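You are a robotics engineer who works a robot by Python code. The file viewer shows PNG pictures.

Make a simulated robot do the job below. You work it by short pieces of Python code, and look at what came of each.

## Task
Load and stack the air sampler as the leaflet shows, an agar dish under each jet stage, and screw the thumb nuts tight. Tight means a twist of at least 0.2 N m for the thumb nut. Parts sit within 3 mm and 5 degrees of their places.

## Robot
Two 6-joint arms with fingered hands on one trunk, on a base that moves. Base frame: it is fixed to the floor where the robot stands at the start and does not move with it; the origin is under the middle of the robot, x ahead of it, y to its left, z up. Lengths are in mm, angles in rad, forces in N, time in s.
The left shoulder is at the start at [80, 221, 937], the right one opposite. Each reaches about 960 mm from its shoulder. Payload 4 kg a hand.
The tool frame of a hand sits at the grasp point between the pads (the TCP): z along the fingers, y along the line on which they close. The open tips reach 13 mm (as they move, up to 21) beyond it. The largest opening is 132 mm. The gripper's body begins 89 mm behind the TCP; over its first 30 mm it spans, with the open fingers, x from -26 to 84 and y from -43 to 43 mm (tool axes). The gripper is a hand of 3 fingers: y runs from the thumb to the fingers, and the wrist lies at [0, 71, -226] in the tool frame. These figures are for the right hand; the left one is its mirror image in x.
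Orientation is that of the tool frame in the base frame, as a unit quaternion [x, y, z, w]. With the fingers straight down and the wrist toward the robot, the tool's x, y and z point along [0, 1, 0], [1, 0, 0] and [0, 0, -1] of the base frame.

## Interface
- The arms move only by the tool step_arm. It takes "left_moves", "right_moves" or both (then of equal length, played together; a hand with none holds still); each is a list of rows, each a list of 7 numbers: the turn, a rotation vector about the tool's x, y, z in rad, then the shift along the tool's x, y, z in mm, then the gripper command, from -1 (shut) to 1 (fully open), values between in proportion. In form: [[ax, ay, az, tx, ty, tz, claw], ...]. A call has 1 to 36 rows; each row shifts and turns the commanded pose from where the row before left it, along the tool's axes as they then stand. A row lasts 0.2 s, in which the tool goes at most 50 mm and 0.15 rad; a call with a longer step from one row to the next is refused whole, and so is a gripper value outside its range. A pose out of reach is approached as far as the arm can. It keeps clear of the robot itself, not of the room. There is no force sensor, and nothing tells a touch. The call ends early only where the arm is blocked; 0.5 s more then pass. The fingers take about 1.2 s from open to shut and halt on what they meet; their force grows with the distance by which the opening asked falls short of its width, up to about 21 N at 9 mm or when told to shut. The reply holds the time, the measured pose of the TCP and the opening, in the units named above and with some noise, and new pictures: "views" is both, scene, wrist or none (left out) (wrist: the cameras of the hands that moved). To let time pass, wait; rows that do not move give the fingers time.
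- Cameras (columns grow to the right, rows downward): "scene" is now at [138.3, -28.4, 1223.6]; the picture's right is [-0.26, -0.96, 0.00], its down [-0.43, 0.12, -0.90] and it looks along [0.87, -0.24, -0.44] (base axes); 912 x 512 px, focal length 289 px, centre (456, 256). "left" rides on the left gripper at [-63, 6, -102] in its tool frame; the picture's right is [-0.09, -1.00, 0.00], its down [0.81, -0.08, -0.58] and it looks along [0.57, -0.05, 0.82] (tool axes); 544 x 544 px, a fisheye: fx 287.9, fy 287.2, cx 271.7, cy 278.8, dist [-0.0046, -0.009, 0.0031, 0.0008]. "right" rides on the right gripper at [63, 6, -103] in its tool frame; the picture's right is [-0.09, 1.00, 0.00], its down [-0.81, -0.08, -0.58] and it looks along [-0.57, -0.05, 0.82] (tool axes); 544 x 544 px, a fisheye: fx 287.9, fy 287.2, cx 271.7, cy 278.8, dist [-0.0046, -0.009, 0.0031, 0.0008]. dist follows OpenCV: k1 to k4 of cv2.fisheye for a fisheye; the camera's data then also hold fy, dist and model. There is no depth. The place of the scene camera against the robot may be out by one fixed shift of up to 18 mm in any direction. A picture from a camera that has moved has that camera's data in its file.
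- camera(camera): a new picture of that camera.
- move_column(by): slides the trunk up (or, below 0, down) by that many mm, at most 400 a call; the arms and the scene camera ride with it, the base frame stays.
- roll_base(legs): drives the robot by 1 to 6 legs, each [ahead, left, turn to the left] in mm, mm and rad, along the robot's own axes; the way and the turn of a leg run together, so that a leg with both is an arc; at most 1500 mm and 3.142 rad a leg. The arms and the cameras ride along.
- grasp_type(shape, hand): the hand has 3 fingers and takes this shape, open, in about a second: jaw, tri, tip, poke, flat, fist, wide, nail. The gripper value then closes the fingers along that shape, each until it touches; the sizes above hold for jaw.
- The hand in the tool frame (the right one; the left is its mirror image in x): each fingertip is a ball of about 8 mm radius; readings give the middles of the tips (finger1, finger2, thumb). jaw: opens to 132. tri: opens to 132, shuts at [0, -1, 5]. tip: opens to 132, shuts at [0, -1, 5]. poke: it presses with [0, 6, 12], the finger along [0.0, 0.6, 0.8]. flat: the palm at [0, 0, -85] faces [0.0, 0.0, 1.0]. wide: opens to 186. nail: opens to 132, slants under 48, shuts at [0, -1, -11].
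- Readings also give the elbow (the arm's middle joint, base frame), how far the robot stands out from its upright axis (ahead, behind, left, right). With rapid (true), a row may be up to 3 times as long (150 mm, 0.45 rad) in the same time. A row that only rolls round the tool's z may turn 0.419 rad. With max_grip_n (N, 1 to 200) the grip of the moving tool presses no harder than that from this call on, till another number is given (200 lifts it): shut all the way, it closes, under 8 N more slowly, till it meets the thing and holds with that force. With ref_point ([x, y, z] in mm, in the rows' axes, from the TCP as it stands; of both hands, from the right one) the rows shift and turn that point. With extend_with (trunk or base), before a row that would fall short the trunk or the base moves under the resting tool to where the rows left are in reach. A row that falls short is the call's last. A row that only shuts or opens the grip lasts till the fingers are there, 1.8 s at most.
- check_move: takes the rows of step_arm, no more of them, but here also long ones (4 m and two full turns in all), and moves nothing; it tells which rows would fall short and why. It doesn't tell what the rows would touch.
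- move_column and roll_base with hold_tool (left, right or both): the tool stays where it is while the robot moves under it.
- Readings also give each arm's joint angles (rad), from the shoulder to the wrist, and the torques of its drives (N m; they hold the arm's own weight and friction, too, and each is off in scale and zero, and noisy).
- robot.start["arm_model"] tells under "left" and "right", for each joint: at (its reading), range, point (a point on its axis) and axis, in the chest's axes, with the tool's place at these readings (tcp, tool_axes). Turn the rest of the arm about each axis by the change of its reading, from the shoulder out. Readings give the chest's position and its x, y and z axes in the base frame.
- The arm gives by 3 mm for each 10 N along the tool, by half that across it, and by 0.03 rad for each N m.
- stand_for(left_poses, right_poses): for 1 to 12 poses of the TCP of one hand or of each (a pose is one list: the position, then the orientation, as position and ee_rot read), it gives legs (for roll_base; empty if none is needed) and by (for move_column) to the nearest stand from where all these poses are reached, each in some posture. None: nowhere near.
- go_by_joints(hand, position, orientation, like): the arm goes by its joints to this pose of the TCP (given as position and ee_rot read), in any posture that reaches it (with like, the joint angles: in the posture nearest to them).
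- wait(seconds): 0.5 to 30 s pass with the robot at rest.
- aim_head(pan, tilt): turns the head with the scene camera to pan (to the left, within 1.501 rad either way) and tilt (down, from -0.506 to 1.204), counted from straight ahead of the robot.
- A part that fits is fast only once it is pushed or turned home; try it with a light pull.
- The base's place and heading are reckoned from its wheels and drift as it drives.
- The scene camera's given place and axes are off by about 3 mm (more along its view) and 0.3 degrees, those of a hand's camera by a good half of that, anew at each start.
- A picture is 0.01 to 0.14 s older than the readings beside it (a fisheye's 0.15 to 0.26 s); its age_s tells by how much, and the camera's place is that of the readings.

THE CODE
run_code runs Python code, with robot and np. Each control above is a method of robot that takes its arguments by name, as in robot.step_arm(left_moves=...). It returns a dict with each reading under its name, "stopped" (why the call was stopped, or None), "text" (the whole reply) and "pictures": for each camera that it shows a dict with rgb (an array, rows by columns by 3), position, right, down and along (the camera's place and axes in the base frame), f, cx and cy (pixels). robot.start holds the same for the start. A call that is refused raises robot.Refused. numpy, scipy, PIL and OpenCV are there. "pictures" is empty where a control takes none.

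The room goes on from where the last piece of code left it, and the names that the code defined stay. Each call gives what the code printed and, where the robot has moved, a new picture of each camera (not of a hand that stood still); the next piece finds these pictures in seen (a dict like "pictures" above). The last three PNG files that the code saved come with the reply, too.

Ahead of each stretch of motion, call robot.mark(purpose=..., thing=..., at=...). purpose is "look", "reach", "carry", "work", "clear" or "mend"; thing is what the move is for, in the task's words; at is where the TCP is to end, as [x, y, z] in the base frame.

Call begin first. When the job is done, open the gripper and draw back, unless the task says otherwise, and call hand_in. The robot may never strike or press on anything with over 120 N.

Request:
begin()

```text
The code runs in /workdir/runs/start0.
time: 0.0
left_position: [727.4, 220.8, 406.5]
left_ee_rot: [0.685, 0.686, 0.174, 0.175]
left_width: 132.0
left_shape: jaw
left_fingertips: [[-12.5, 73.8, 5.1], [12.2, 74.2, 5.8], [0.0, -74.9, 3.7]]
left_joint angles: [0.0, 0.646, 0.0, 0.977, 0.0, -1.819, 0.0]
left_joint torques: [-0.75, 21.16, 1.08, 8.41, 0.15, 0.13, 0.14]
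left_elbow: [337.7, 218.3, 661.6]
right_position: [272.3, -204.4, 986.9]
right_ee_rot: [0.706, 0.708, -0.001, -0.001]
right_width: 132.1
right_shape: jaw
right_fingertips: [[11.8, 73.3, 4.7], [-12.5, 73.1, 4.9], [-0.2, -75.6, 3.9]]
right_joint angles: [-0.061, 1.344, 0.0, 2.25, -0.044, 1.995, 0.03]
right_joint torques: [-1.36, 17.01, 0.64, -3.55, 0.09, -0.49, -0.08]
right_elbow: [454.1, -197.6, 889.8]
trunk travel left (down, up): [-189.0, 651.0]
robot x, y, heading: [1.3, 0.5, 0.002]
stands out: [807.0, 290.0, 293.0, 297.0]
chest position: [2.9, -0.4, 936.1]
chest axes: [[1.0, 0.0, -0.0033], [0.0, 1.0, -0.0001], [0.0033, 0.0001, 1.0]]
head pan, tilt: [-0.267, 0.454]
at 0 s; pictures: scene, right, left
```

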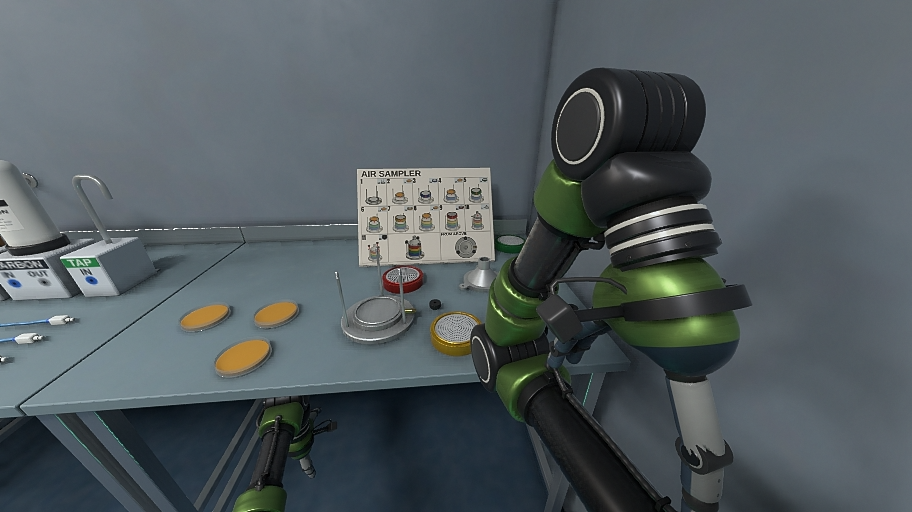

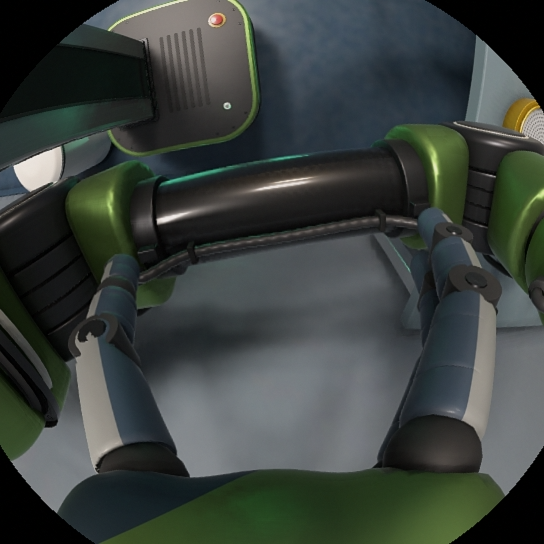

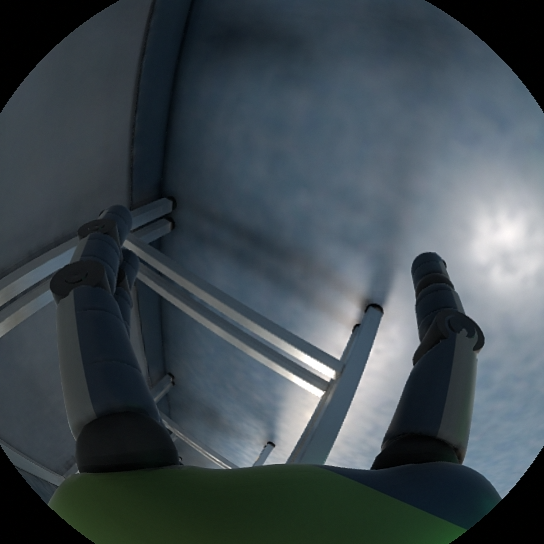

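```python
from PIL import Image
import cv2, json
s=robot.start
print(s.keys())
p=s['pictures']['scene']
print({k:v for k,v in p.items() if k!='rgb'})
print(s['arm_model'])
im=Image.fromarray(p['rgb'])
im.crop((350,160,510,270)).resize((1440,990),Image.LANCZOS).save('a.png')
im.crop((320,220,560,380)).resize((1440,960),Image.LANCZOS).save('b.png')
```

```text
dict_keys(['stopped', 'text', 'time', 'left_position', 'left_ee_rot', 'left_width', 'left_shape', 'left_fingertips', 'left_joint angles', 'left_joint torques', 'left_elbow', 'right_position', 'right_ee_rot', 'right_width', 'right_shape', 'right_fingertips', 'right_joint angles', 'right_joint torques', 'right_elbow', 'trunk travel left (down, up)', 'robot x, y, heading', 'stands out', 'chest position', 'chest axes', 'head pan, tilt', 'pictures', 'arm_model'])
{'position': array([ 138.3,  -28.4, 1223.6]), 'right': array([-0.2637, -0.9646,  0.001 ]), 'down': array([-0.4265,  0.1157, -0.897 ]), 'along': array([ 0.8652, -0.2369, -0.4419]), 'f': 289.0, 'cx': 456.0, 'cy': 256.0, 'age_s': 0.132}
{'left': {'at': [0.0, 0.64664, 0.0, 0.97669, 0.0, -1.81916, 0.00017], 'range': [[-1.8675, 1.8675], [-1.15192, 2.16421], [0.0, 0.0], [0.03491, 2.56563], [-2.86234, 2.86234], [-2.00713, 2.00713], [-3.00197, 3.00197]], 'point': [[76.5, 220.8, 104.0], [76.9, 220.8, 0.4], [145.0, 220.8, -89.1], [334.0, 220.8, -275.1], [445.4, 220.8, -306.9], [677.6, 220.8, -294.0], [664.2, 220.8, -362.7]], 'axis': [[-0.0033, -0.0001, 1.0], [0.0, -1.0, -0.0001], [0.0, 0.0, 0.0], [0.0, -1.0, -0.0001], [-0.9984, 0.0, -0.0558], [0.0, -1.0, -0.0001], [0.1913, -0.0001, 0.9815]], 'slides': [False, False, False, False, False, False, False], 'tcp': [725.0, 220.8, -525.6], 'tool_axes': [[-0.0002, 1.0, 0.0001], [0.8749, 0.0001, 0.4844], [0.4844, 0.0002, -0.8749]]},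 'right': {'at': [-0.06091, 1.34338, 0.0, 2.2499, -0.04276, 1.99474, 0.02915], 'range': [[-1.8675, 1.8675], [-1.15192, 2.16421], [0.0, 0.0], [0.03491, 2.56563], [-2.86234, 2.86234], [-2.00713, 2.00713], [-3.00197, 3.00197]], 'point': [[76.5, -220.9, 104.0], [76.9, -220.9, 0.4], [186.4, -214.2, -24.6], [450.2, -198.2, -46.0], [436.2, -199.0, 69.0], [334.2, -205.2, 277.9], [289.5, -205.2, 224.1]], 'axis': [[0.0033, 0.0001, -1.0], [0.0608, -0.9982, 0.0001], [0.0, 0.0, 0.0], [0.0608, -0.9982, 0.0001], [-0.4386, -0.0266, 0.8983], [0.0224, -0.9996, -0.0187], [-0.6384, 0.0001, -0.7697]], 'slides': [False, False, False, False, False, False, False], 'tcp': [264.8, -205.2, 51.9], 'tool_axes': [[0.0, 1.0, 0.0001], [1.0, 0.0, 0.0058], [0.0058, 0.0001, -1.0]]}}
at 0 s; pictures: a.png, b.png
```

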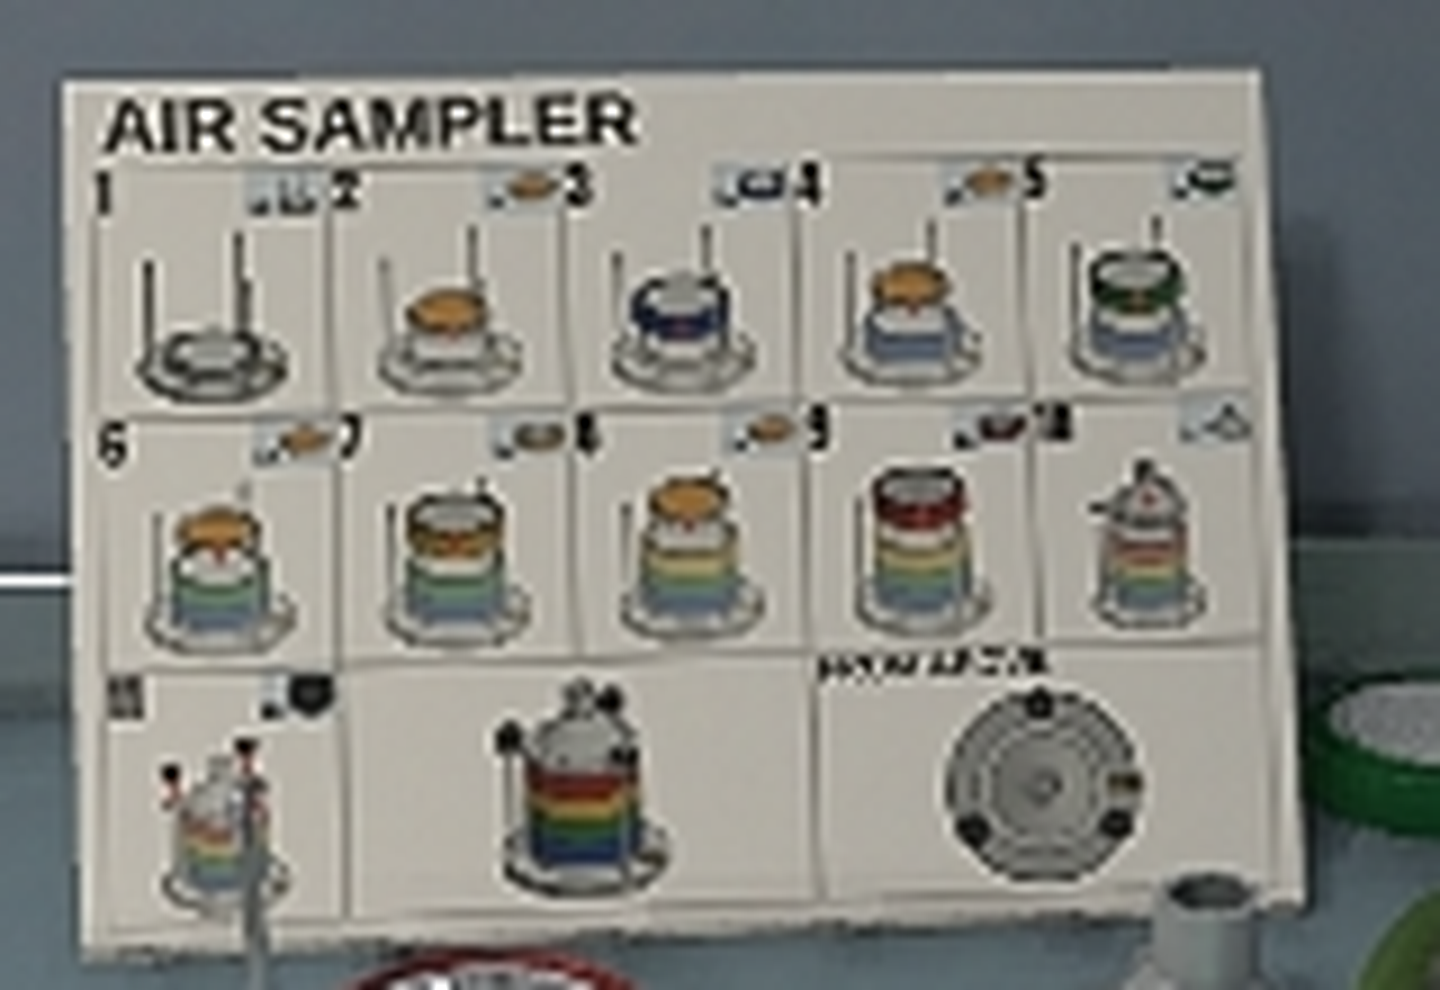

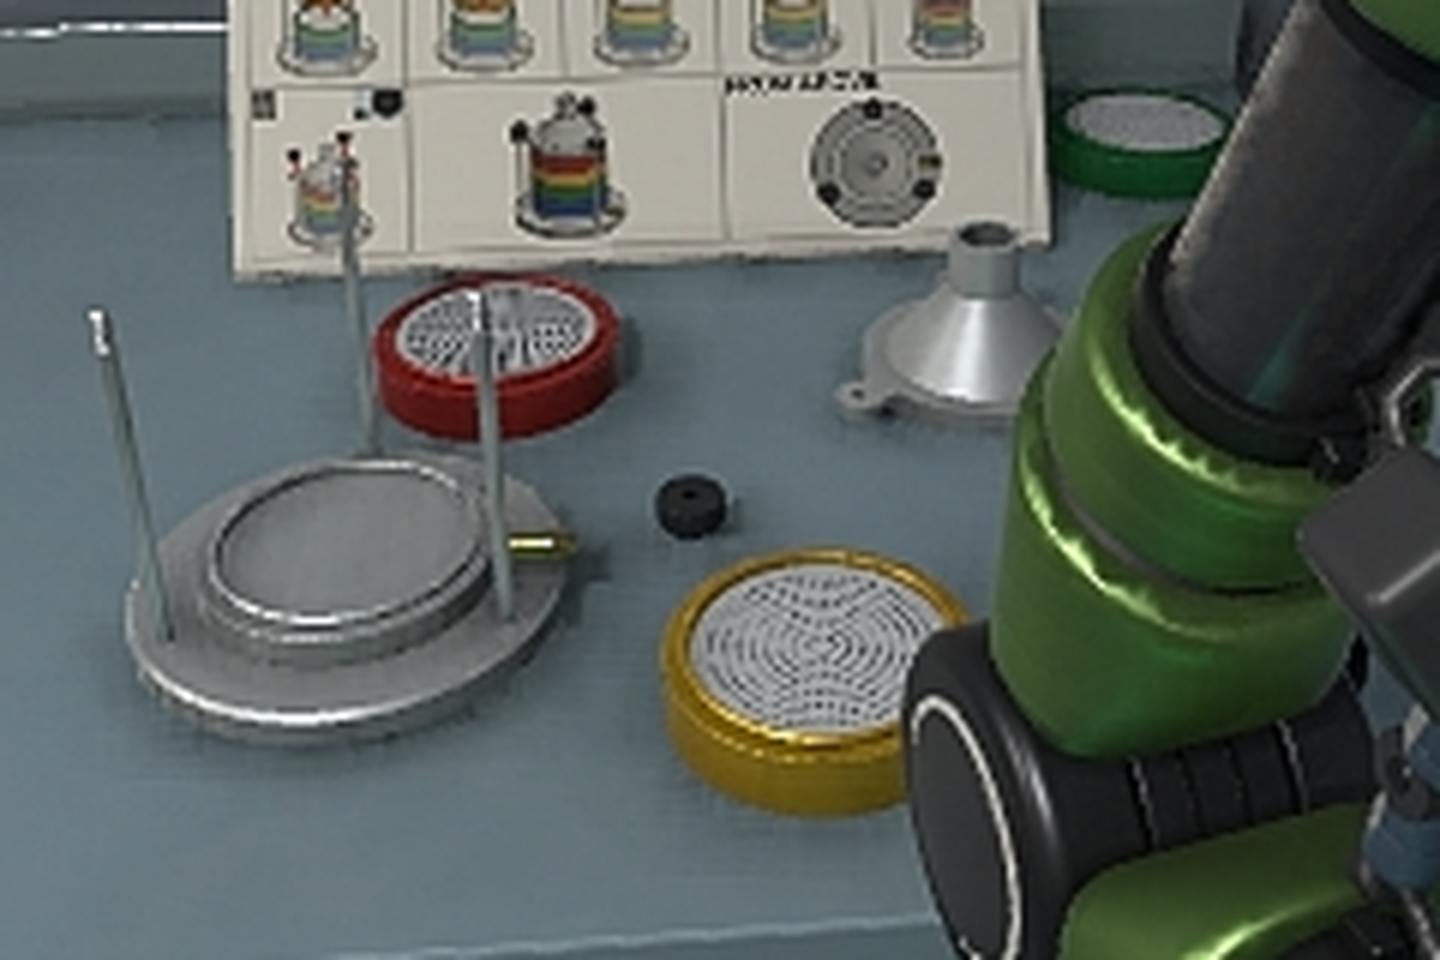

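```python
from scipy.spatial.transform import Rotation as Rot
from scipy.optimize import least_squares
np.set_printoptions(precision=3,suppress=True,linewidth=160)
def ray(p,u,v):
    x=(u-p['cx'])/p['f']; y=(v-p['cy'])/p.get('fy',p['f'])
    if 'dist' in p:
        k=p['dist']; td=np.hypot(x,y); t=td
        for _ in range(10):
            t=td/(1+k[0]*t**2+k[1]*t**4+k[2]*t**6+k[3]*t**8)
        d=np.array([x/max(td,1e-9)*np.sin(t),y/max(td,1e-9)*np.sin(t),np.cos(t)])
    else: d=np.array([x,y,1.])
    w=d[0]*np.array(p['right'])+d[1]*np.array(p['down'])+d[2]*np.array(p['along'])
    return w/np.linalg.norm(w)
def proj(p,P):
    P=np.atleast_2d(np.array(P,float))-np.array(p['position'])
    x=P@np.array(p['right']);y=P@np.array(p['down']);z=P@np.array(p['along'])
    if 'dist' in p:
        k=p['dist'];r=np.hypot(x,y)+1e-12;t=np.arctan2(r,z)
        td=t*(1+k[0]*t**2+k[1]*t**4+k[2]*t**6+k[3]*t**8)
        return np.c_[p['cx']+p['f']*td*x/r,p['cy']+p['fy']*td*y/r]
    return np.c_[p['cx']+p['f']*x/z,p['cy']+p['f']*y/z]
def onz(p,u,v,z):
    d=ray(p,u,v);o=np.array(p['position']);return o+d*(z-o[2])/d[2]
def tri(obs):
    A=np.zeros((3,3));b=np.zeros(3)
    for p,u,v in obs:
        d=ray(p,u,v);M=np.eye(3)-np.outer(d,d);A+=M;b+=M@np.array(p['position'])
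    X=np.linalg.solve(A,b)
    return X,[ (proj(p,X)[0]-[u,v]).round(1) for p,u,v in obs]
def crop(p,box,name,sc=None):
    im=Image.fromarray(p['rgb'] if isinstance(p,dict) else p)
    w=box[2]-box[0];h=box[3]-box[1]
    sc=sc or int(1200/max(w,h))
    im.crop(box).resize((w*sc,h*sc),Image.BICUBIC).save(name);print(name,box,'scale',sc)
S0=s['pictures']['scene'];R0=s['pictures']['right'];L0=s['pictures']['left']
print({k:v for k,v in R0.items() if k!='rgb'})
for z in (750,800,850,900):
    print(z,[onz(S0,u,v,z).round() for u,v in [(216,366),(271,347),(243,400),(470,374),(378,318),(455,328)]])
print(tri([(S0,456,327),(R0,545,122)]))
crop(R0,(440,20,544,180),'a.png')
crop(S0,(460,50,780,512),'b.png',3)
crop(S0,(160,280,360,500),'c.png',5)
```

```text
{'position': array([ 276.4, -142.6, 1088.4]), 'right': array([ 0.996, -0.091, -0.001]), 'down': array([-0.074, -0.814,  0.576]), 'along': array([-0.053, -0.574, -0.818]), 'f': 287.9, 'cx': 271.7, 'cy': 278.8, 'fy': 287.2, 'dist': array([-0.005, -0.009,  0.003,  0.001]), 'model': 'fisheye', 'age_s': 0.182}
750 [array([695., 339., 750.]), array([726., 244., 750.]), array([589., 255., 750.]), array([ 536., -167.,  750.]), array([769.,   8., 750.]), array([ 679., -174.,  750.])]
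800 [array([636., 300., 800.]), array([664., 215., 800.]), array([542., 225., 800.]), array([ 494., -152.,  800.]), array([702.,   4., 800.]), array([ 622., -159.,  800.])]
850 [array([578., 261., 850.]), array([602., 186., 850.]), array([494., 195., 850.]), array([ 452., -138.,  850.]), array([636.,   0., 850.]), array([ 565., -143.,  850.])]
900 [array([519., 223., 900.]), array([540., 158., 900.]), array([446., 165., 900.]), array([ 410., -123.,  900.]), array([569.,  -4., 900.]), array([ 508., -128.,  900.])]
(array([ 513.782, -131.35 ,  897.965]), [array([-0. , -0.7]), array([-1. , -0.5])])
a.png (440, 20, 544, 180) scale 7
b.png (460, 50, 780, 512) scale 3
c.png (160, 280, 360, 500) scale 5
at 0 s; pictures: a.png, b.png, c.png
```

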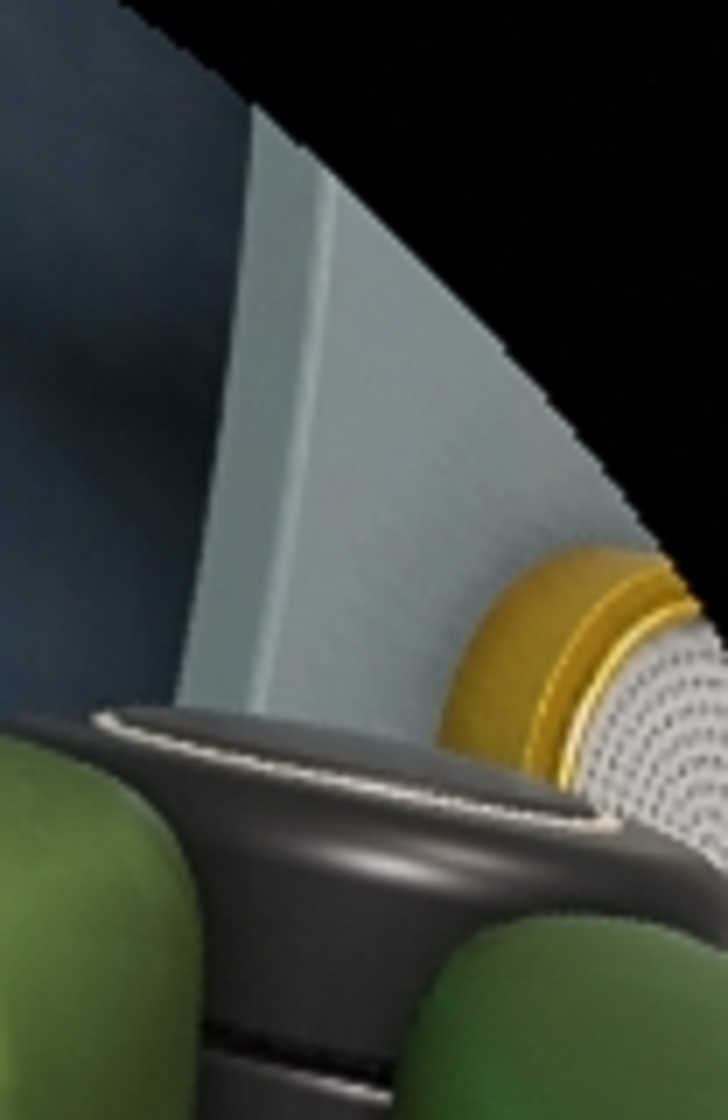

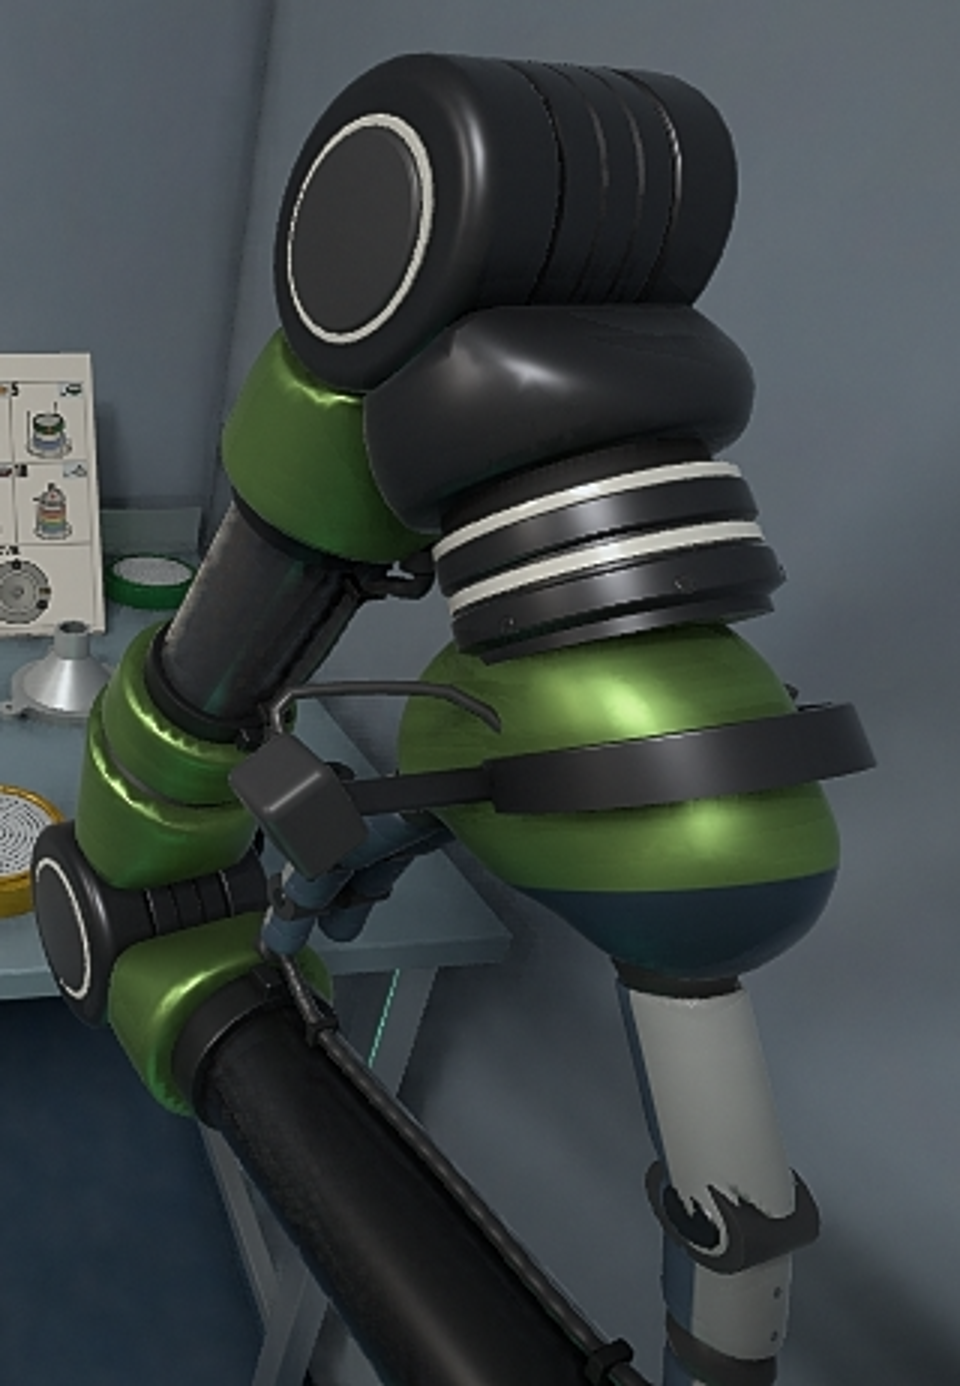

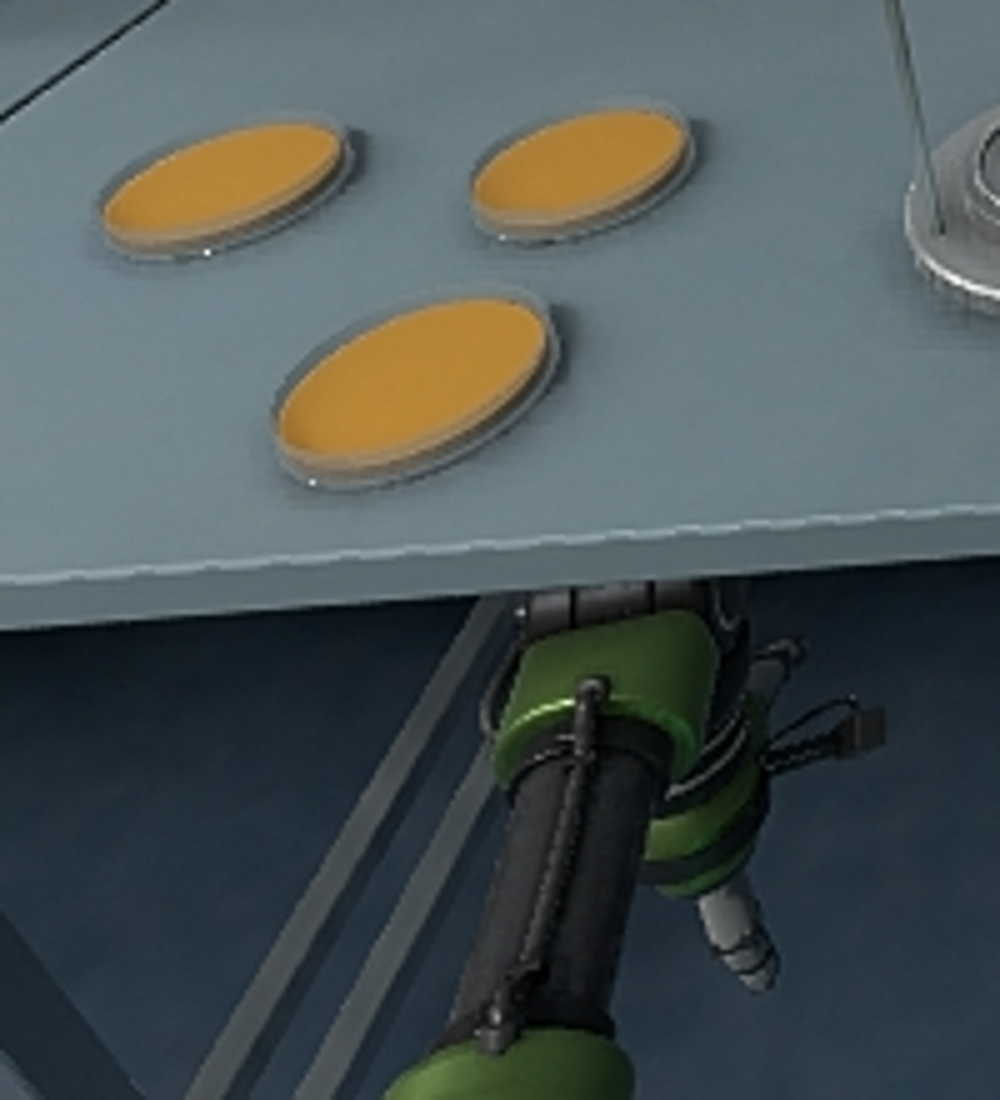

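```python
def fitcirc(P):
    P=np.array(P)[:,:2];A=np.c_[2*P,np.ones(len(P))];c=np.linalg.lstsq(A,(P**2).sum(1),rcond=None)[0]
    r=np.sqrt(c[2]+c[0]**2+c[1]**2);return c[:2],r,np.std(np.linalg.norm(P-c[:2],axis=1))
hsv=cv2.cvtColor(S0['rgb'],cv2.COLOR_RGB2HSV)
m=((hsv[...,0]>10)&(hsv[...,0]<25)&(hsv[...,1]>120)).astype(np.uint8)
cs,_=cv2.findContours(m,cv2.RETR_EXTERNAL,cv2.CHAIN_APPROX_NONE)
for c in cs:
    if len(c)>60:
        c=c[:,0,:]
        for z in (800,850): print(c.mean(0),z,fitcirc([onz(S0,u,v,z) for u,v in c]))
# yellow plate rim
ys=[(320+u/6-.5,220+v/6-.5) for u,v in [(692,648),(720,598),(770,570),(830,562),(890,578),(720,700),(780,728),(850,730),(895,715)]]
yr=[(440+u/7-.5,20+v/7-.5) for u,v in [(572,790),(585,735),(612,682),(650,642),(700,616)]]
for z in range(780,920,20):
    c,r,e=fitcirc([onz(S0,u,v,z) for u,v in ys]); P=np.array([onz(R0,u,v,z) for u,v in yr])
    print(z,c,round(r,1),(np.linalg.norm(P[:,:2]-c,axis=1)-r).round(1), 'edge',onz(S0,470,373.5,z-25)[0].round(), onz(R0,440+260/7,20+700/7,z-25).round())
print('leg foot',onz(L0,374,306,0),onz(L0,170,205,0),onz(L0,170,226,0))
AM=s['arm_model']
def fk(hand,q):
    a=AM[hand];T=np.eye(4);pts=[]
    for i in range(7):
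        ax=np.array(a['axis'][i]);pt=np.array(a['point'][i])
        pts.append(T[:3,:3]@pt+T[:3,3])
        if np.linalg.norm(ax)<.5: continue
        R=Rot.from_rotvec(ax/np.linalg.norm(ax)*(q[i]-a['at'][i])).as_matrix()
        M=np.eye(4);M[:3,:3]=R;M[:3,3]=pt-R@pt;T=T@M
    return T[:3,:3]@np.array(a['tcp'])+T[:3,3],T[:3,:3]@np.array(a['tool_axes']).T,np.array(pts)
print(fk('right',[0,0,0,0,0,0,0]));print(fk('left',[0,0,0,0,0,0,0]))
```

```text
[242.28 355.39] 800 (array([656.163, 262.385]), np.float64(39.26000050008653), np.float64(1.6561969472531612))
[242.28 355.39] 850 (array([595.037, 228.062]), np.float64(34.6259116780815), np.float64(1.4607062783150317))
[451.566 330.932] 800 (array([ 614.369, -161.542]), np.float64(58.38742857125692), np.float64(9.535959987812305))
[451.566 330.932] 850 (array([ 558.176, -145.826]), np.float64(51.49561688859889), np.float64(8.410374531354645))
[203.779 315.463] 800 (array([820.943, 394.763]), np.float64(37.45290208322672), np.float64(2.307195751591666))
[203.779 315.463] 850 (array([740.366, 344.815]), np.float64(33.03211571833857), np.float64(2.0348638640106045))
[275.253 312.368] 800 (array([789.964, 237.232]), np.float64(37.592529939977695), np.float64(2.2971376354372683))
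[275.253 312.368] 850 (array([713.045, 205.878]), np.float64(33.15526247774987), np.float64(2.025992966478288))
780 [ 649.184 -168.918] 49.2 [-5.2 -1.2  2.9  7.3 13.5] edge 533.0 [ 543. -149.  755.]
800 [ 626.15  -162.583] 47.0 [-6.4 -3.8 -1.2  1.9  7.1] edge 516.0 [ 527. -149.  775.]
820 [ 603.117 -156.247] 44.8 [-7.  -6.  -5.  -3.2  0.7] edge 499.0 [ 511. -148.  795.]
840 [ 580.083 -149.912] 42.5 [-6.8 -7.3 -8.1 -8.1 -5.6] edge 482.0 [ 495. -148.  815.]
860 [ 557.05  -143.576] 40.3 [ -5.7  -7.7 -10.4 -12.4 -11.7] edge 465.0 [ 479. -148.  835.]
880 [ 534.016 -137.241] 38.1 [ -3.5  -6.9 -11.4 -15.7 -17.6] edge 449.0 [ 463. -147.  855.]
900 [ 510.982 -130.906] 35.9 [ -0.3  -4.6 -10.5 -17.  -22.6] edge 432.0 [ 447. -147.  875.]
leg foot [675.626 509.82    0.   ] [1239.694  433.316   -0.   ] [1245.772  497.954    0.   ]
(array([ 170.776, -220.838, -934.518]), array([[ 0.   ,  0.764,  0.645],
       [ 1.   , -0.   ,  0.   ],
       [ 0.   ,  0.645, -0.764]]), array([[  76.5  , -220.9  ,  104.   ],
       [  76.899, -220.904,    0.4  ],
       [  77.277, -220.859, -112.117],
       [ 116.014, -220.901, -374.422],
       [  78.435, -220.846, -484.009],
       [  79.193, -220.831, -716.562],
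       [  79.364, -220.83 , -786.509]]))
(array([ 170.747,  220.825, -934.469]), array([[-0.   ,  0.764,  0.645],
       [ 1.   , -0.   ,  0.   ],
       [ 0.   ,  0.645, -0.764]]), array([[  76.5  ,  220.8  ,  104.   ],
       [  76.9  ,  220.8  ,    0.4  ],
       [  77.327,  220.802, -112.062],
       [ 116.104,  220.81 , -374.385],
       [  78.498,  220.818, -483.961],
       [  79.188,  220.842, -716.518],
       [  79.411,  220.842, -786.513]]))
at 0 s; pictures: none, as the robot has not moved
```

```python
ZT=775
def B(u,v): return (320+u/6-.5,220+v/6-.5)
for n,uv,z in [('basec',B(348,542),ZT+22),('rodL',B(170,637),ZT+12),('rodR',B(507,618),ZT+12),('rodB',B(373,452),ZT+12),('red',B(497,325),ZT+26),('yel',B(820,645),ZT+26),('green',B(1145,122),ZT+26),('cone',B(985,370),ZT+8),('nut',B(690,493),ZT+14),('leafL',B(237,280),ZT),('leafR',B(1050,245),ZT),('d1',(242.3,355.4),ZT+8),('d2',(203.8,315.5),ZT+8),('d3',(275.2,312.4),ZT+8),('corner',(630,362),ZT),('back',(520,232),ZT),('edgeL',(30,404),ZT)]:
    print(n,onz(S0,*uv,z).round())
for f,t in [((170,637),(95,315)),((507,618),(476,295)),((373,452),(346,170))]:
    F=onz(S0,*B(*f),ZT+12)
    hs=np.arange(50,250);e=[np.linalg.norm(proj(S0,F+[0,0,h])[0]-B(*t)) for h in hs];print(hs[np.argmin(e)],min(e))
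def Rdown(az,tilt=0):
    a=np.radians(az);y=np.array([np.cos(a),np.sin(a),0]);z=np.array([0,0,-1.]);return np.c_[np.cross(y,z),y,z]
def ik(hand,P,R,q0,chest):
    idx=[0,1,3,4,5,6]
    def res(x):
        q=np.zeros(7);q[idx]=x;p,r,_=fk(hand,q)
        return np.r_[(p+chest-P)/200,Rot.from_matrix(r@R.T).as_rotvec()]
    o=least_squares(res,np.array(q0)[idx]);q=np.zeros(7);q[idx]=o.x
    return q,np.linalg.norm(o.fun)
RNG=np.array(AM['left']['range'])
def aik(hand,P,R,chest):
    # analytic-ish IK, joint6<0 family
    w=np.array(P)+R@np.array([0,71,-226.])-chest
    sh=np.array([76.7,220.85 if hand=='left' else -220.85,0.4]);d=w-sh
    az=np.arctan2(d[1],d[0]);r=np.hypot(d[0],d[1]);L=np.hypot(r,d[2]);a,b=376.9,344.1
    if L>a+b-3: return None
    el=np.pi-np.arccos((a*a+b*b-L*L)/(2*a*b));up=np.arctan2(r,-d[2])-np.arccos((a*a+L*L-b*b)/(2*a*L))
    q=np.array([az if hand=='left' else -az,up-0.104,0,el+0.104+0.107,0,0,0])
    _,R4,_=fk(hand,q);_,Rz,_=fk(hand,np.zeros(7))
    M=(R4@Rz.T).T@R@Rz.T   # wrist rotation in zero frame
    best=None
    for j5 in (-1,1):
        e=Rot.from_matrix(M).as_euler('ZYZ')
        q[4],q[5],q[6]=e[0],-e[1],e[2]
    q,err=ik(hand,np.array(P,float),R,q,chest)
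    q[4:]=(q[4:]+np.pi)%(2*np.pi)-np.pi
    return q
print(aik('left',[727.4,220.8,406.5],Rot.from_quat(s['left_ee_rot']).as_matrix(),np.array(s['chest position'])))
for hand in ('right','left'):
  for up in (400,500):
    print(hand,up)
    for az in range(0,360,30):
        print(az,aik(hand,[740,0,800],Rdown(az),np.array([200,0,936+up])),aik(hand,[740,0,960],Rdown(az),np.array([200,0,936+up])))
```

```text
basec [739.   4. 797.]
rodL [709.  72. 787.]
rodR [687. -53. 787.]
rodB [818.  -8. 787.]
red [894. -72. 801.]
yel [ 623. -162.  801.]
green [1044. -487.  801.]
cone [ 819. -299.  783.]
nut [ 747. -138.  789.]
leafL [1027.   58.  775.]
leafR [ 950. -387.  775.]
d1 [674. 274. 783.]
d2 [846. 413. 783.]
d3 [814. 249. 783.]
corner [ 459. -480.  775.]
back [1167. -591.  775.]
edgeL [653. 590. 775.]
142 1.2922933030946604
143 0.1903719051570388
138 1.8311106610893737
[ 0.001  0.652  0.     0.957  0.002 -1.812 -0.   ]
right 400
0 [-0.393  0.566  0.     1.068  0.329 -2.269  0.523] [-0.393  0.647  0.     1.403  0.549 -2.649  0.801]
30 [-0.455  0.587  0.     1.032 -0.058 -2.318 -0.093] [-0.455  0.663  0.     1.374 -0.109 -2.735 -0.154]
60 [-0.516  0.549  0.     1.096 -0.423 -2.229 -0.693] [-0.515  0.634  0.     1.426 -0.666 -2.588 -1.013]
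90 [-0.563  0.466  0.     1.232 -0.648 -2.026 -1.204] [-0.562  0.569  0.     1.541 -0.847 -2.331 -1.545]
120 [-0.584  0.362  0.     1.392  2.433  1.752  1.496] [-0.584  0.485  0.     1.686  2.332  2.056  1.193]
150 [-0.569  0.263  0.     1.535 -0.61  -1.457 -2.086] [-0.568  0.403  0.     1.822 -0.625 -1.807 -2.333]
180 [-0.514  0.192  0.     1.631 -0.342 -1.215 -2.609] [-0.513  0.343  0.     1.917 -0.32  -1.629 -2.752]
210 [-0.433  0.172  0.     1.658  0.065 -1.137  3.046] [-0.433  0.326  0.     1.944  0.059 -1.576  3.073]
240 [-0.358  0.209  0.     1.609  0.442 -1.275  2.442] [-0.358  0.357  0.     1.895  0.424 -1.671  2.624]
270 [-0.314  0.291  0.     1.496  0.659 -1.543  1.951] [-0.314  0.426  0.     1.784  0.697 -1.875  2.218]
300 [-0.311  0.394  0.     1.343  0.71  -1.837  1.518] [-0.31   0.51   0.     1.642 -2.301  2.136 -1.307]
330 [-0.341  0.494  0.     1.186  0.601 -2.095  1.062] [-0.341  0.591  0.     1.502  0.824 -2.411  1.409]
right 500
0 [-0.393  0.674  0.     0.578  0.265 -1.904  0.395] [-0.393  0.574  0.     1.229  0.387 -2.428  0.606]
30 [-0.456  0.718  0.     0.496 -0.045 -1.914 -0.068] [-0.455  0.592  0.     1.198 -0.071 -2.489 -0.11 ]
60 [-0.516  0.643  0.     0.635 -0.348 -1.888 -0.537] [-0.516  0.559  0.     1.255 -0.49  -2.38  -0.793]
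90 [-0.563  0.518  0.     0.853 -0.585 -1.758 -1.005] [-0.563  0.484  0.     1.378 -0.707 -2.154 -1.323]
120 [-0.584  0.386  0.     1.063 -0.696 -1.519 -1.448] [-0.584  0.388  0.     1.529  2.406  1.874  1.385]
150 [-0.569  0.271  0.     1.232 -0.652 -1.219 -1.908] [-0.568  0.295  0.     1.667 -0.606 -1.592 -2.181]
180 [-0.514  0.192  0.     1.339 -0.4   -0.943 -2.489] [-0.514  0.228  0.     1.762 -0.327 -1.373 -2.666]
210 [-0.434  0.17   0.     1.368  0.078 -0.847  3.021] [-0.433  0.209  0.     1.788  0.061 -1.304  3.057]
240 [-0.358  0.211  0.     1.315  0.503 -1.014  2.296] [-0.358  0.244  0.     1.74   0.427 -1.426  2.514]
270 [-0.315  0.302  0.     1.187  0.686 -1.31   1.764] [-0.314  0.321  0.     1.629  0.663 -1.673  2.051]
300 [-0.311  0.425  0.     1.003  0.681 -1.598  1.318] [-0.31   0.418  0.     1.483 -2.394  1.959 -1.509]
330 [-0.341  1.105  0.    -0.363  0.536 -1.287  0.566] [-0.341  0.51   0.     1.336  0.667 -2.229  1.18 ]
left 400
0 [-0.393  0.566  0.     1.068  0.328 -2.269  0.522] [-0.392  0.646  0.     1.403  0.549 -2.649  0.801]
30 [-0.34   0.494  0.     1.187  0.601 -2.096  1.062] [-0.34   0.591  0.     1.503  0.825 -2.412  1.409]
60 [-0.31   0.393  0.     1.344  0.71  -1.838  1.518] [-0.31   0.51   0.     1.642  0.841 -2.137  1.834]
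90 [-0.314  0.29   0.     1.496  0.659 -1.543  1.951] [-0.314  0.425  0.     1.785  0.697 -1.875  2.217]
120 [-0.358  0.208  0.     1.61   0.443 -1.276  2.442] [-0.357  0.357  0.     1.896  0.425 -1.671  2.624]
150 [-0.433  0.171  0.     1.659  0.065 -1.137  3.046] [-0.433  0.326  0.     1.944  0.06  -1.577  3.073]
180 [-0.514  0.192  0.     1.632 -0.342 -1.216 -2.609] [-0.513  0.343  0.     1.918 -0.32  -1.629 -2.752]
210 [-0.569  0.263  0.     1.536 -0.61  -1.457 -2.086] [-0.568  0.402  0.     1.823 -0.625 -1.807 -2.333]
240 [-0.584  0.362  0.     1.392 -0.709 -1.752 -1.645] [-0.583  0.485  0.     1.686 -0.809 -2.056 -1.948]
270 [-0.563  0.466  0.     1.232 -0.648 -2.026 -1.204] [-0.562  0.569  0.     1.542 -0.846 -2.332 -1.545]
300 [-0.516  0.549  0.     1.097 -0.423 -2.229 -0.693] [-0.515  0.634  0.     1.427 -0.665 -2.588 -1.013]
330 [-0.455  0.587  0.     1.033 -0.058 -2.319 -0.093] [-0.455  0.662  0.     1.375 -0.109 -2.735 -0.154]
left 500
0 [-0.393  0.673  0.     0.579  0.265 -1.904  0.395] [-0.393  0.574  0.     1.23   0.387 -2.428  0.605]
30 [-0.341  0.557  0.     0.787  0.528 -1.809  0.868] [-0.34   0.509  0.     1.337  0.667 -2.229  1.18 ]
60 [-0.31   0.424  0.     1.003  0.681 -1.599  1.318] [-0.31   0.417  0.     1.483  0.747 -1.96   1.633]
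90 [-0.314  0.302  0.     1.188  0.686 -1.31   1.764] [-0.314  0.321  0.     1.63   0.663 -1.673  2.051]
120 [-0.358  0.21   0.     1.315  0.503 -1.015  2.296] [-0.358  0.244  0.     1.74   0.427 -1.426  2.513]
150 [-0.434  0.17   0.     1.369  0.079 -0.847  3.021] [-0.433  0.208  0.     1.789  0.061 -1.305  3.057]
180 [-0.514  0.192  0.     1.34  -0.399 -0.943 -2.489] [-0.513  0.228  0.     1.762 -0.326 -1.373 -2.666]
210 [-0.569  0.271  0.     1.233 -0.652 -1.219 -1.908] [-0.568  0.295  0.     1.668 -0.606 -1.593 -2.181]
240 [-0.584  0.386  0.     1.063 -0.696 -1.519 -1.448] [-0.584  0.388  0.     1.529 -0.735 -1.874 -1.756]
270 [-0.563  0.518  0.     0.853 -0.584 -1.758 -1.005] [-0.563  0.484  0.     1.378 -0.707 -2.154 -1.323]
300 [-0.516  0.643  0.     0.636 -0.348 -1.888 -0.537] [-0.516  0.559  0.     1.255 -0.49  -2.38  -0.793]
330 [-0.455  0.718  0.     0.496 -0.045 -1.914 -0.069] [-0.455  0.592  0.     1.198 -0.071 -2.489 -0.11 ]
at 0 s; pictures: none, as the robot has not moved
```

```python
from scipy.spatial.transform import Slerp, RotationSpline
from scipy.interpolate import PchipInterpolator
LAST=s
def meas(r,h): return np.array(r[h+'_position'],float),Rot.from_quat(r[h+'_ee_rot']).as_matrix()
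CMD={h:meas(s,h) for h in('left','right')};CLAW={'left':1.0,'right':1.0}
def path(h,wps,v=42,w=0.13,n=None,ease=True,start=None):
    """wps: list of (P,R,claw); smooth path, returns poses list"""
    P0,R0_=start or CMD[h]
    Ps=[P0];Rs=[R0_];Cs=[CLAW[h]]
    for P,R,c in wps:
        Ps.append(Ps[-1] if P is None else np.array(P,float));Rs.append(Rs[-1] if R is None else R);Cs.append(Cs[-1] if c is None else c)
    d=[max(np.linalg.norm(Ps[i+1]-Ps[i])/v,Rot.from_matrix(Rs[i].T@Rs[i+1]).magnitude()/w,1e-3) for i in range(len(wps))]
    t=np.r_[0,np.cumsum(d)]
    fp=PchipInterpolator(t,np.array(Ps));fr=Slerp(t,Rot.from_matrix(np.array(Rs)))
    tt=np.linspace(0,t[-1],400);pp=fp(tt);rr=fr(tt)
    ds=np.maximum(np.linalg.norm(np.diff(pp,axis=0),axis=1)/v,(rr[:-1].inv()*rr[1:]).magnitude()/w)+1e-9
    S=np.r_[0,np.cumsum(ds)]
    N=max(1,int(np.ceil(S[-1]+(1.0 if ease and S[-1]>1.5 else 0))));N=max(N,n or 0)
    wt=np.ones(N)
    if ease and N>=3: wt[0]=.55;wt[-1]=.45
    u=np.cumsum(wt)/wt.sum()*S[-1];ti=np.clip(np.interp(u,S,tt),0,t[-1])
    return [(fp(x),fr(x).as_matrix(),float(np.interp(x,t,Cs))) for x in ti]
def torows(h,poses):
    P,R=CMD[h];rows=[]
    for p,r,c in poses:
        rows.append([*map(float,Rot.from_matrix(R.T@r).as_rotvec()),*map(float,R.T@(p-P)),float(np.clip(c,-1,1))]);P,R=p,r
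    return rows
def azim(R): return np.degrees(np.arctan2(R[1,1],R[0,1]))%360
def rep(r,hs=('left','right')):
    for h in hs:
        P,R=meas(r,h)
        print(h,'P',P,'az %.1f'%azim(R),'err',P-CMD[h][0],Rot.from_matrix(R@CMD[h][1].T).as_rotvec(),'w',r[h+'_width'],'q',np.array(r[h+'_joint angles']).round(2))
    print('t',r['time'],'stopped',r['stopped'],'chest',r['chest position'])
def play(left=None,right=None,views='none',quiet=False,**kw):
    global LAST
    ps={h:p for h,p in(('left',left),('right',right)) if p}
    N=max(len(p) for p in ps.values())
    for h in ps: ps[h]=ps[h]+[ps[h][-1]]*(N-len(ps[h]))
    for i in range(0,N,36):
        a={h+'_moves':torows(h,p[i:i+36]) for h,p in ps.items()}
        if views!='none' and i+36>=N: a['views']=views
        r=robot.step_arm(**a,**kw);LAST=r
        for h,p in ps.items():
            e=p[i:i+36][-1];CMD[h]=(e[0],e[1]);CLAW[h]=e[2]
        if r['stopped']: print('STOPPED',r['text']);break
    if not quiet: rep(r,ps.keys())
    return r
def chk(h,poses): print(robot.check_move(**{h+'_moves':torows(h,poses)})['text'])
def sync(r,hs=('left','right')):
    global LAST
    LAST=r
    for h in hs: CMD[h]=meas(r,h)
Rm=Rdown(55)
Rm=Rot.from_rotvec([0,-0.2,0]).as_matrix()@Rm
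pl=path('left',[([530,255,410],Rm,None),([344,374,510],Rdown(147),None)])
for p,r,c in pl: print(p.round(),(p+r@[0,71,-226]).round(),aik('left',p,r,np.array([3,0,936])))
chk('left',pl)
```

```text
[712. 222. 407.] [670. 225. 640.] [ 0.007  0.609  0.     1.034  0.037 -1.864  0.06 ]
[684. 225. 407.] [650. 233. 641.] [ 0.022  0.539  0.     1.156  0.104 -1.943  0.173]
[657. 229. 407.] [630. 243. 642.] [ 0.04   0.476  0.     1.261  0.176 -2.006  0.292]
[630. 233. 407.] [609. 254. 642.] [ 0.062  0.417  0.     1.354  0.252 -2.055  0.414]
[605. 237. 408.] [590. 266. 642.] [ 0.088  0.364  0.     1.436  0.33  -2.092  0.537]
[582. 242. 408.] [570. 279. 642.] [ 0.117  0.314  0.     1.509  0.408 -2.116  0.66 ]
[560. 247. 409.] [551. 292. 641.] [ 0.15   0.268  0.     1.572  0.485 -2.13   0.78 ]
[539. 252. 410.] [533. 306. 640.] [ 0.186  0.227  0.     1.626  0.559 -2.135  0.896]
[520. 258. 411.] [513. 317. 640.] [ 0.219  0.18   0.     1.687  0.615 -2.121  1.01 ]
[502. 264. 413.] [490. 325. 641.] [ 0.249  0.128  0.     1.759  0.651 -2.094  1.119]
[485. 271. 416.] [468. 333. 644.] [ 0.282  0.079  0.     1.828  0.681 -2.067  1.224]
[467. 279. 421.] [446. 341. 649.] [ 0.318  0.033  0.     1.895  0.705 -2.04   1.323]
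[451. 287. 427.] [424. 349. 654.] [ 0.356 -0.01   0.     1.96   0.724 -2.015  1.419]
[435. 295. 434.] [403. 357. 660.] [ 0.398 -0.048  0.     2.021  0.737 -1.991  1.512]
[420. 304. 442.] [383. 364. 668.] [ 0.442 -0.081  0.     2.079  0.747 -1.97   1.602]
[405. 314. 451.] [364. 372. 677.] [ 0.489 -0.109  0.     2.133  0.753 -1.952  1.69 ]
[392. 324. 460.] [346. 379. 686.] [ 0.537 -0.132  0.     2.184  0.755 -1.938  1.777]
[379. 334. 470.] [330. 387. 696.] [ 0.587 -0.147  0.     2.231  0.754 -1.928  1.864]
[367. 345. 481.] [315. 394. 707.] [ 0.637 -0.156  0.     2.274  0.749 -1.92   1.951]
[357. 357. 493.] [301. 402. 718.] [ 0.686 -0.157  0.     2.312  0.742 -1.917  2.04 ]
[348. 369. 505.] [289. 409. 730.] [ 0.734 -0.15   0.     2.346  0.73  -1.917  2.131]
[344. 374. 510.] [284. 413. 736.] [ 0.754 -0.144  0.     2.359  0.724 -1.918  2.172]
left hand would fall short: row 4, 5, 6, 7, 8, 9 (row 4: joint 5 at its end (1 is at the shoulder); short by 23.0 mm and 0.105 rad; another posture of the arm reaches the last pose; with extend_with the robot looks for a place from which the rows are in reach)
left fingertips at the last pose, as now bent (base frame): [[288.0, 425.0, 506.0], [275.0, 405.0, 506.0], [406.0, 333.0, 507.0]]
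at 0 s; pictures: scene
```

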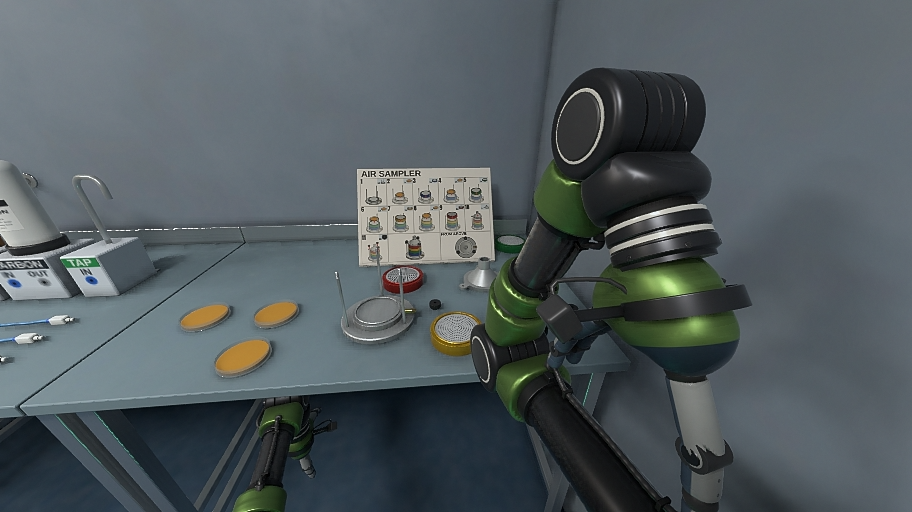

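```python
Rm=Rot.from_rotvec([0,-0.45,0]).as_matrix()@Rdown(65)
pl=path('left',[([540,255,420],Rm,None),([350,374,520],Rdown(147),None)])
qs=np.array([aik('left',p,r,np.array([3,0,936])) for p,r,c in pl]);print(qs.min(0),qs.max(0))
print(np.array([(p+r@[0,71,-226]) for p,r,c in pl]).round()[::3])
t=robot.check_move(left_moves=torows('left',pl))['text'];print(t)
if 'fall short' not in t:
    robot.mark(purpose='reach',thing='agar dish',at=[350,374,520])
    r=play(left=pl)
    if not r['stopped']:
        robot.mark(purpose='reach',thing='agar dish',at=[350,374,920])
        r=robot.move_column(by=400);print(r['text']);sync(r)
```

```text
[ 0.009 -0.153  0.     1.036  0.045 -1.959  0.057] [ 0.74   0.607  0.     2.366  0.734 -1.82   2.206]
[[670. 226. 639.]
 [602. 258. 639.]
 [530. 293. 638.]
 [460. 321. 638.]
 [407. 334. 655.]
 [360. 355. 681.]
 [319. 384. 715.]
 [290. 413. 746.]]
every row is in reach
left fingertips at the last pose, as now bent (base frame): [[294.0, 425.0, 516.0], [281.0, 404.0, 516.0], [412.0, 333.0, 517.0]]
left P [351.1 374.2 519.5] az 147.0 err [ 1.1  0.2 -0.5] [-0.004  0.003 -0.   ] w 132.0 q [ 0.74 -0.11  0.    2.36  0.73 -1.94  2.21]
t 5.0 stopped None chest [2.8, 0.3, 938.0]
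time: 10.3
left_position: [351.5, 376.0, 917.7]
left_ee_rot: [-0.476, 0.88, 0.0, -0.002]
left_width: 132.0
left_shape: jaw
left_fingertips: [[-12.5, 73.8, 5.1], [12.2, 74.2, 5.8], [0.0, -74.9, 3.7]]
left_joint angles: [0.742, -0.113, 0.0, 2.363, 0.73, -1.937, 2.203]
left_joint torques: [-1.08, 6.22, -0.8, 7.09, 0.54, 0.45, 0.2]
left_elbow: [75.8, 218.1, 959.9]
right_position: [272.2, -204.0, 1385.3]
right_ee_rot: [0.706, 0.708, -0.001, -0.001]
right_width: 132.1
right_shape: jaw
right_fingertips: [[11.8, 73.3, 4.7], [-12.5, 73.1, 4.9], [-0.2, -75.6, 3.9]]
right_joint angles: [-0.059, 1.339, 0.0, 2.25, -0.042, 1.997, 0.028]
right_joint torques: [-1.72, 17.18, 0.28, -3.46, 0.08, -0.53, -0.07]
right_elbow: [452.9, -198.2, 1288.8]
trunk travel left (down, up): [-589.0, 251.0]
robot x, y, heading: [1.3, 0.5, 0.002]
stands out: [526.0, 290.0, 477.0, 296.0]
chest position: [3.5, 1.0, 1336.9]
chest axes: [[1.0, 0.0, -0.0022], [0.0, 1.0, -0.0004], [0.0022, 0.0004, 1.0]]
head pan, tilt: [-0.267, 0.454]
at 10 s; pictures: scene, right, left
```

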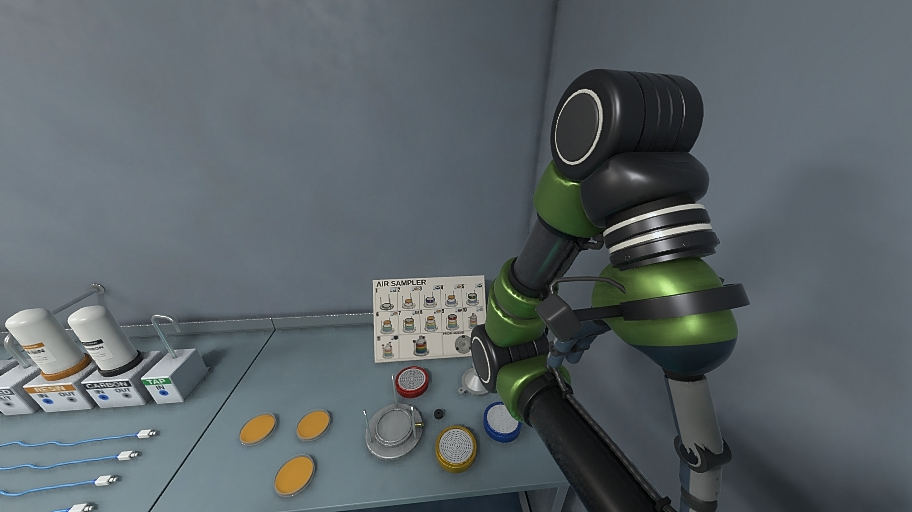

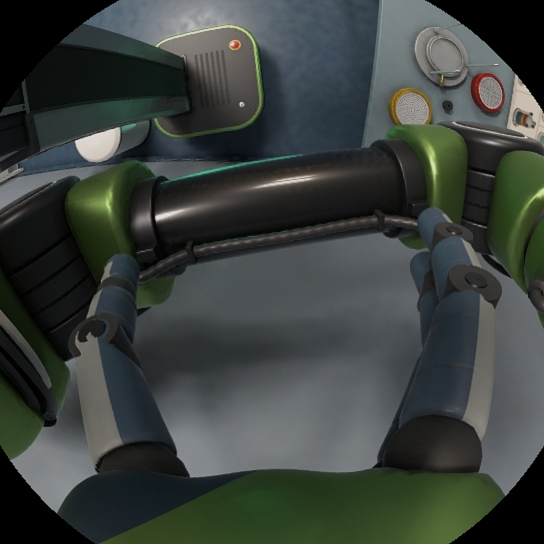

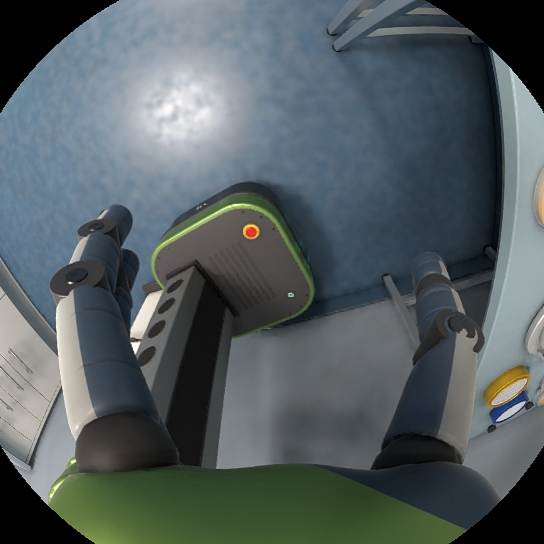

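```python
S1=seen['scene'];R1=seen['right'];L1=seen['left']
print(S1['position'],S1['along'])
crop(S1,(340,340,580,500),'a.png',6)
crop(L1,(464,300,544,450),'b.png',8)
crop(R1,(360,10,544,150),'c.png',7)
def blobs(p,lo,hi,smin=120,amin=150):
    hsv=cv2.cvtColor(p['rgb'],cv2.COLOR_RGB2HSV)
    m=((hsv[...,0]>=lo)&(hsv[...,0]<=hi)&(hsv[...,1]>smin)).astype(np.uint8)
    cs,_=cv2.findContours(m,cv2.RETR_EXTERNAL,cv2.CHAIN_APPROX_NONE)
    return [c[:,0,:] for c in cs if cv2.contourArea(c)>amin]
for z in (760,770,780,790):
    print(z)
    for p in (S0,S1):
        print([np.r_[fitcirc([onz(p,u,v,z) for u,v in c])[0],fitcirc([onz(p,u,v,z) for u,v in c])[1]].round(1) for c in blobs(p,10,24) if 150<c[:,0].mean()<340])
```

```text
[ 137.7  -27.8 1623.7] [ 0.866 -0.237 -0.441]
a.png (340, 340, 580, 500) scale 6
b.png (464, 300, 544, 450) scale 8
c.png (360, 10, 544, 150) scale 7
760
[array([705.1, 289.8,  43. ]), array([885.4, 434.7,  41. ]), array([851.5, 262.3,  41.1])]
[array([673.6, 274.3,  42. ]), array([842.4, 410.7,  40.9]), array([811.3, 248.6,  41.1])]
770
[array([692.8, 283. ,  42. ]), array([869.3, 424.7,  40.1]), array([836.1, 256. ,  40.3])]
[array([667.4, 270.8,  41.5]), array([834.2, 405.6,  40.4]), array([803.5, 245.4,  40.6])]
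780
[array([680.6, 276.1,  41.1]), array([853.2, 414.7,  39.2]), array([820.7, 249.8,  39.4])]
[array([661.2, 267.3,  41. ]), array([826.1, 400.5,  39.9]), array([795.7, 242.2,  40.1])]
790
[array([668.4, 269.2,  40.2]), array([837.1, 404.8,  38.3]), array([805.3, 243.5,  38.5])]
[array([655. , 263.8,  40.5]), array([817.9, 395.4,  39.4]), array([787.9, 239. ,  39.7])]
at 10 s; pictures: a.png, b.png, c.png
```

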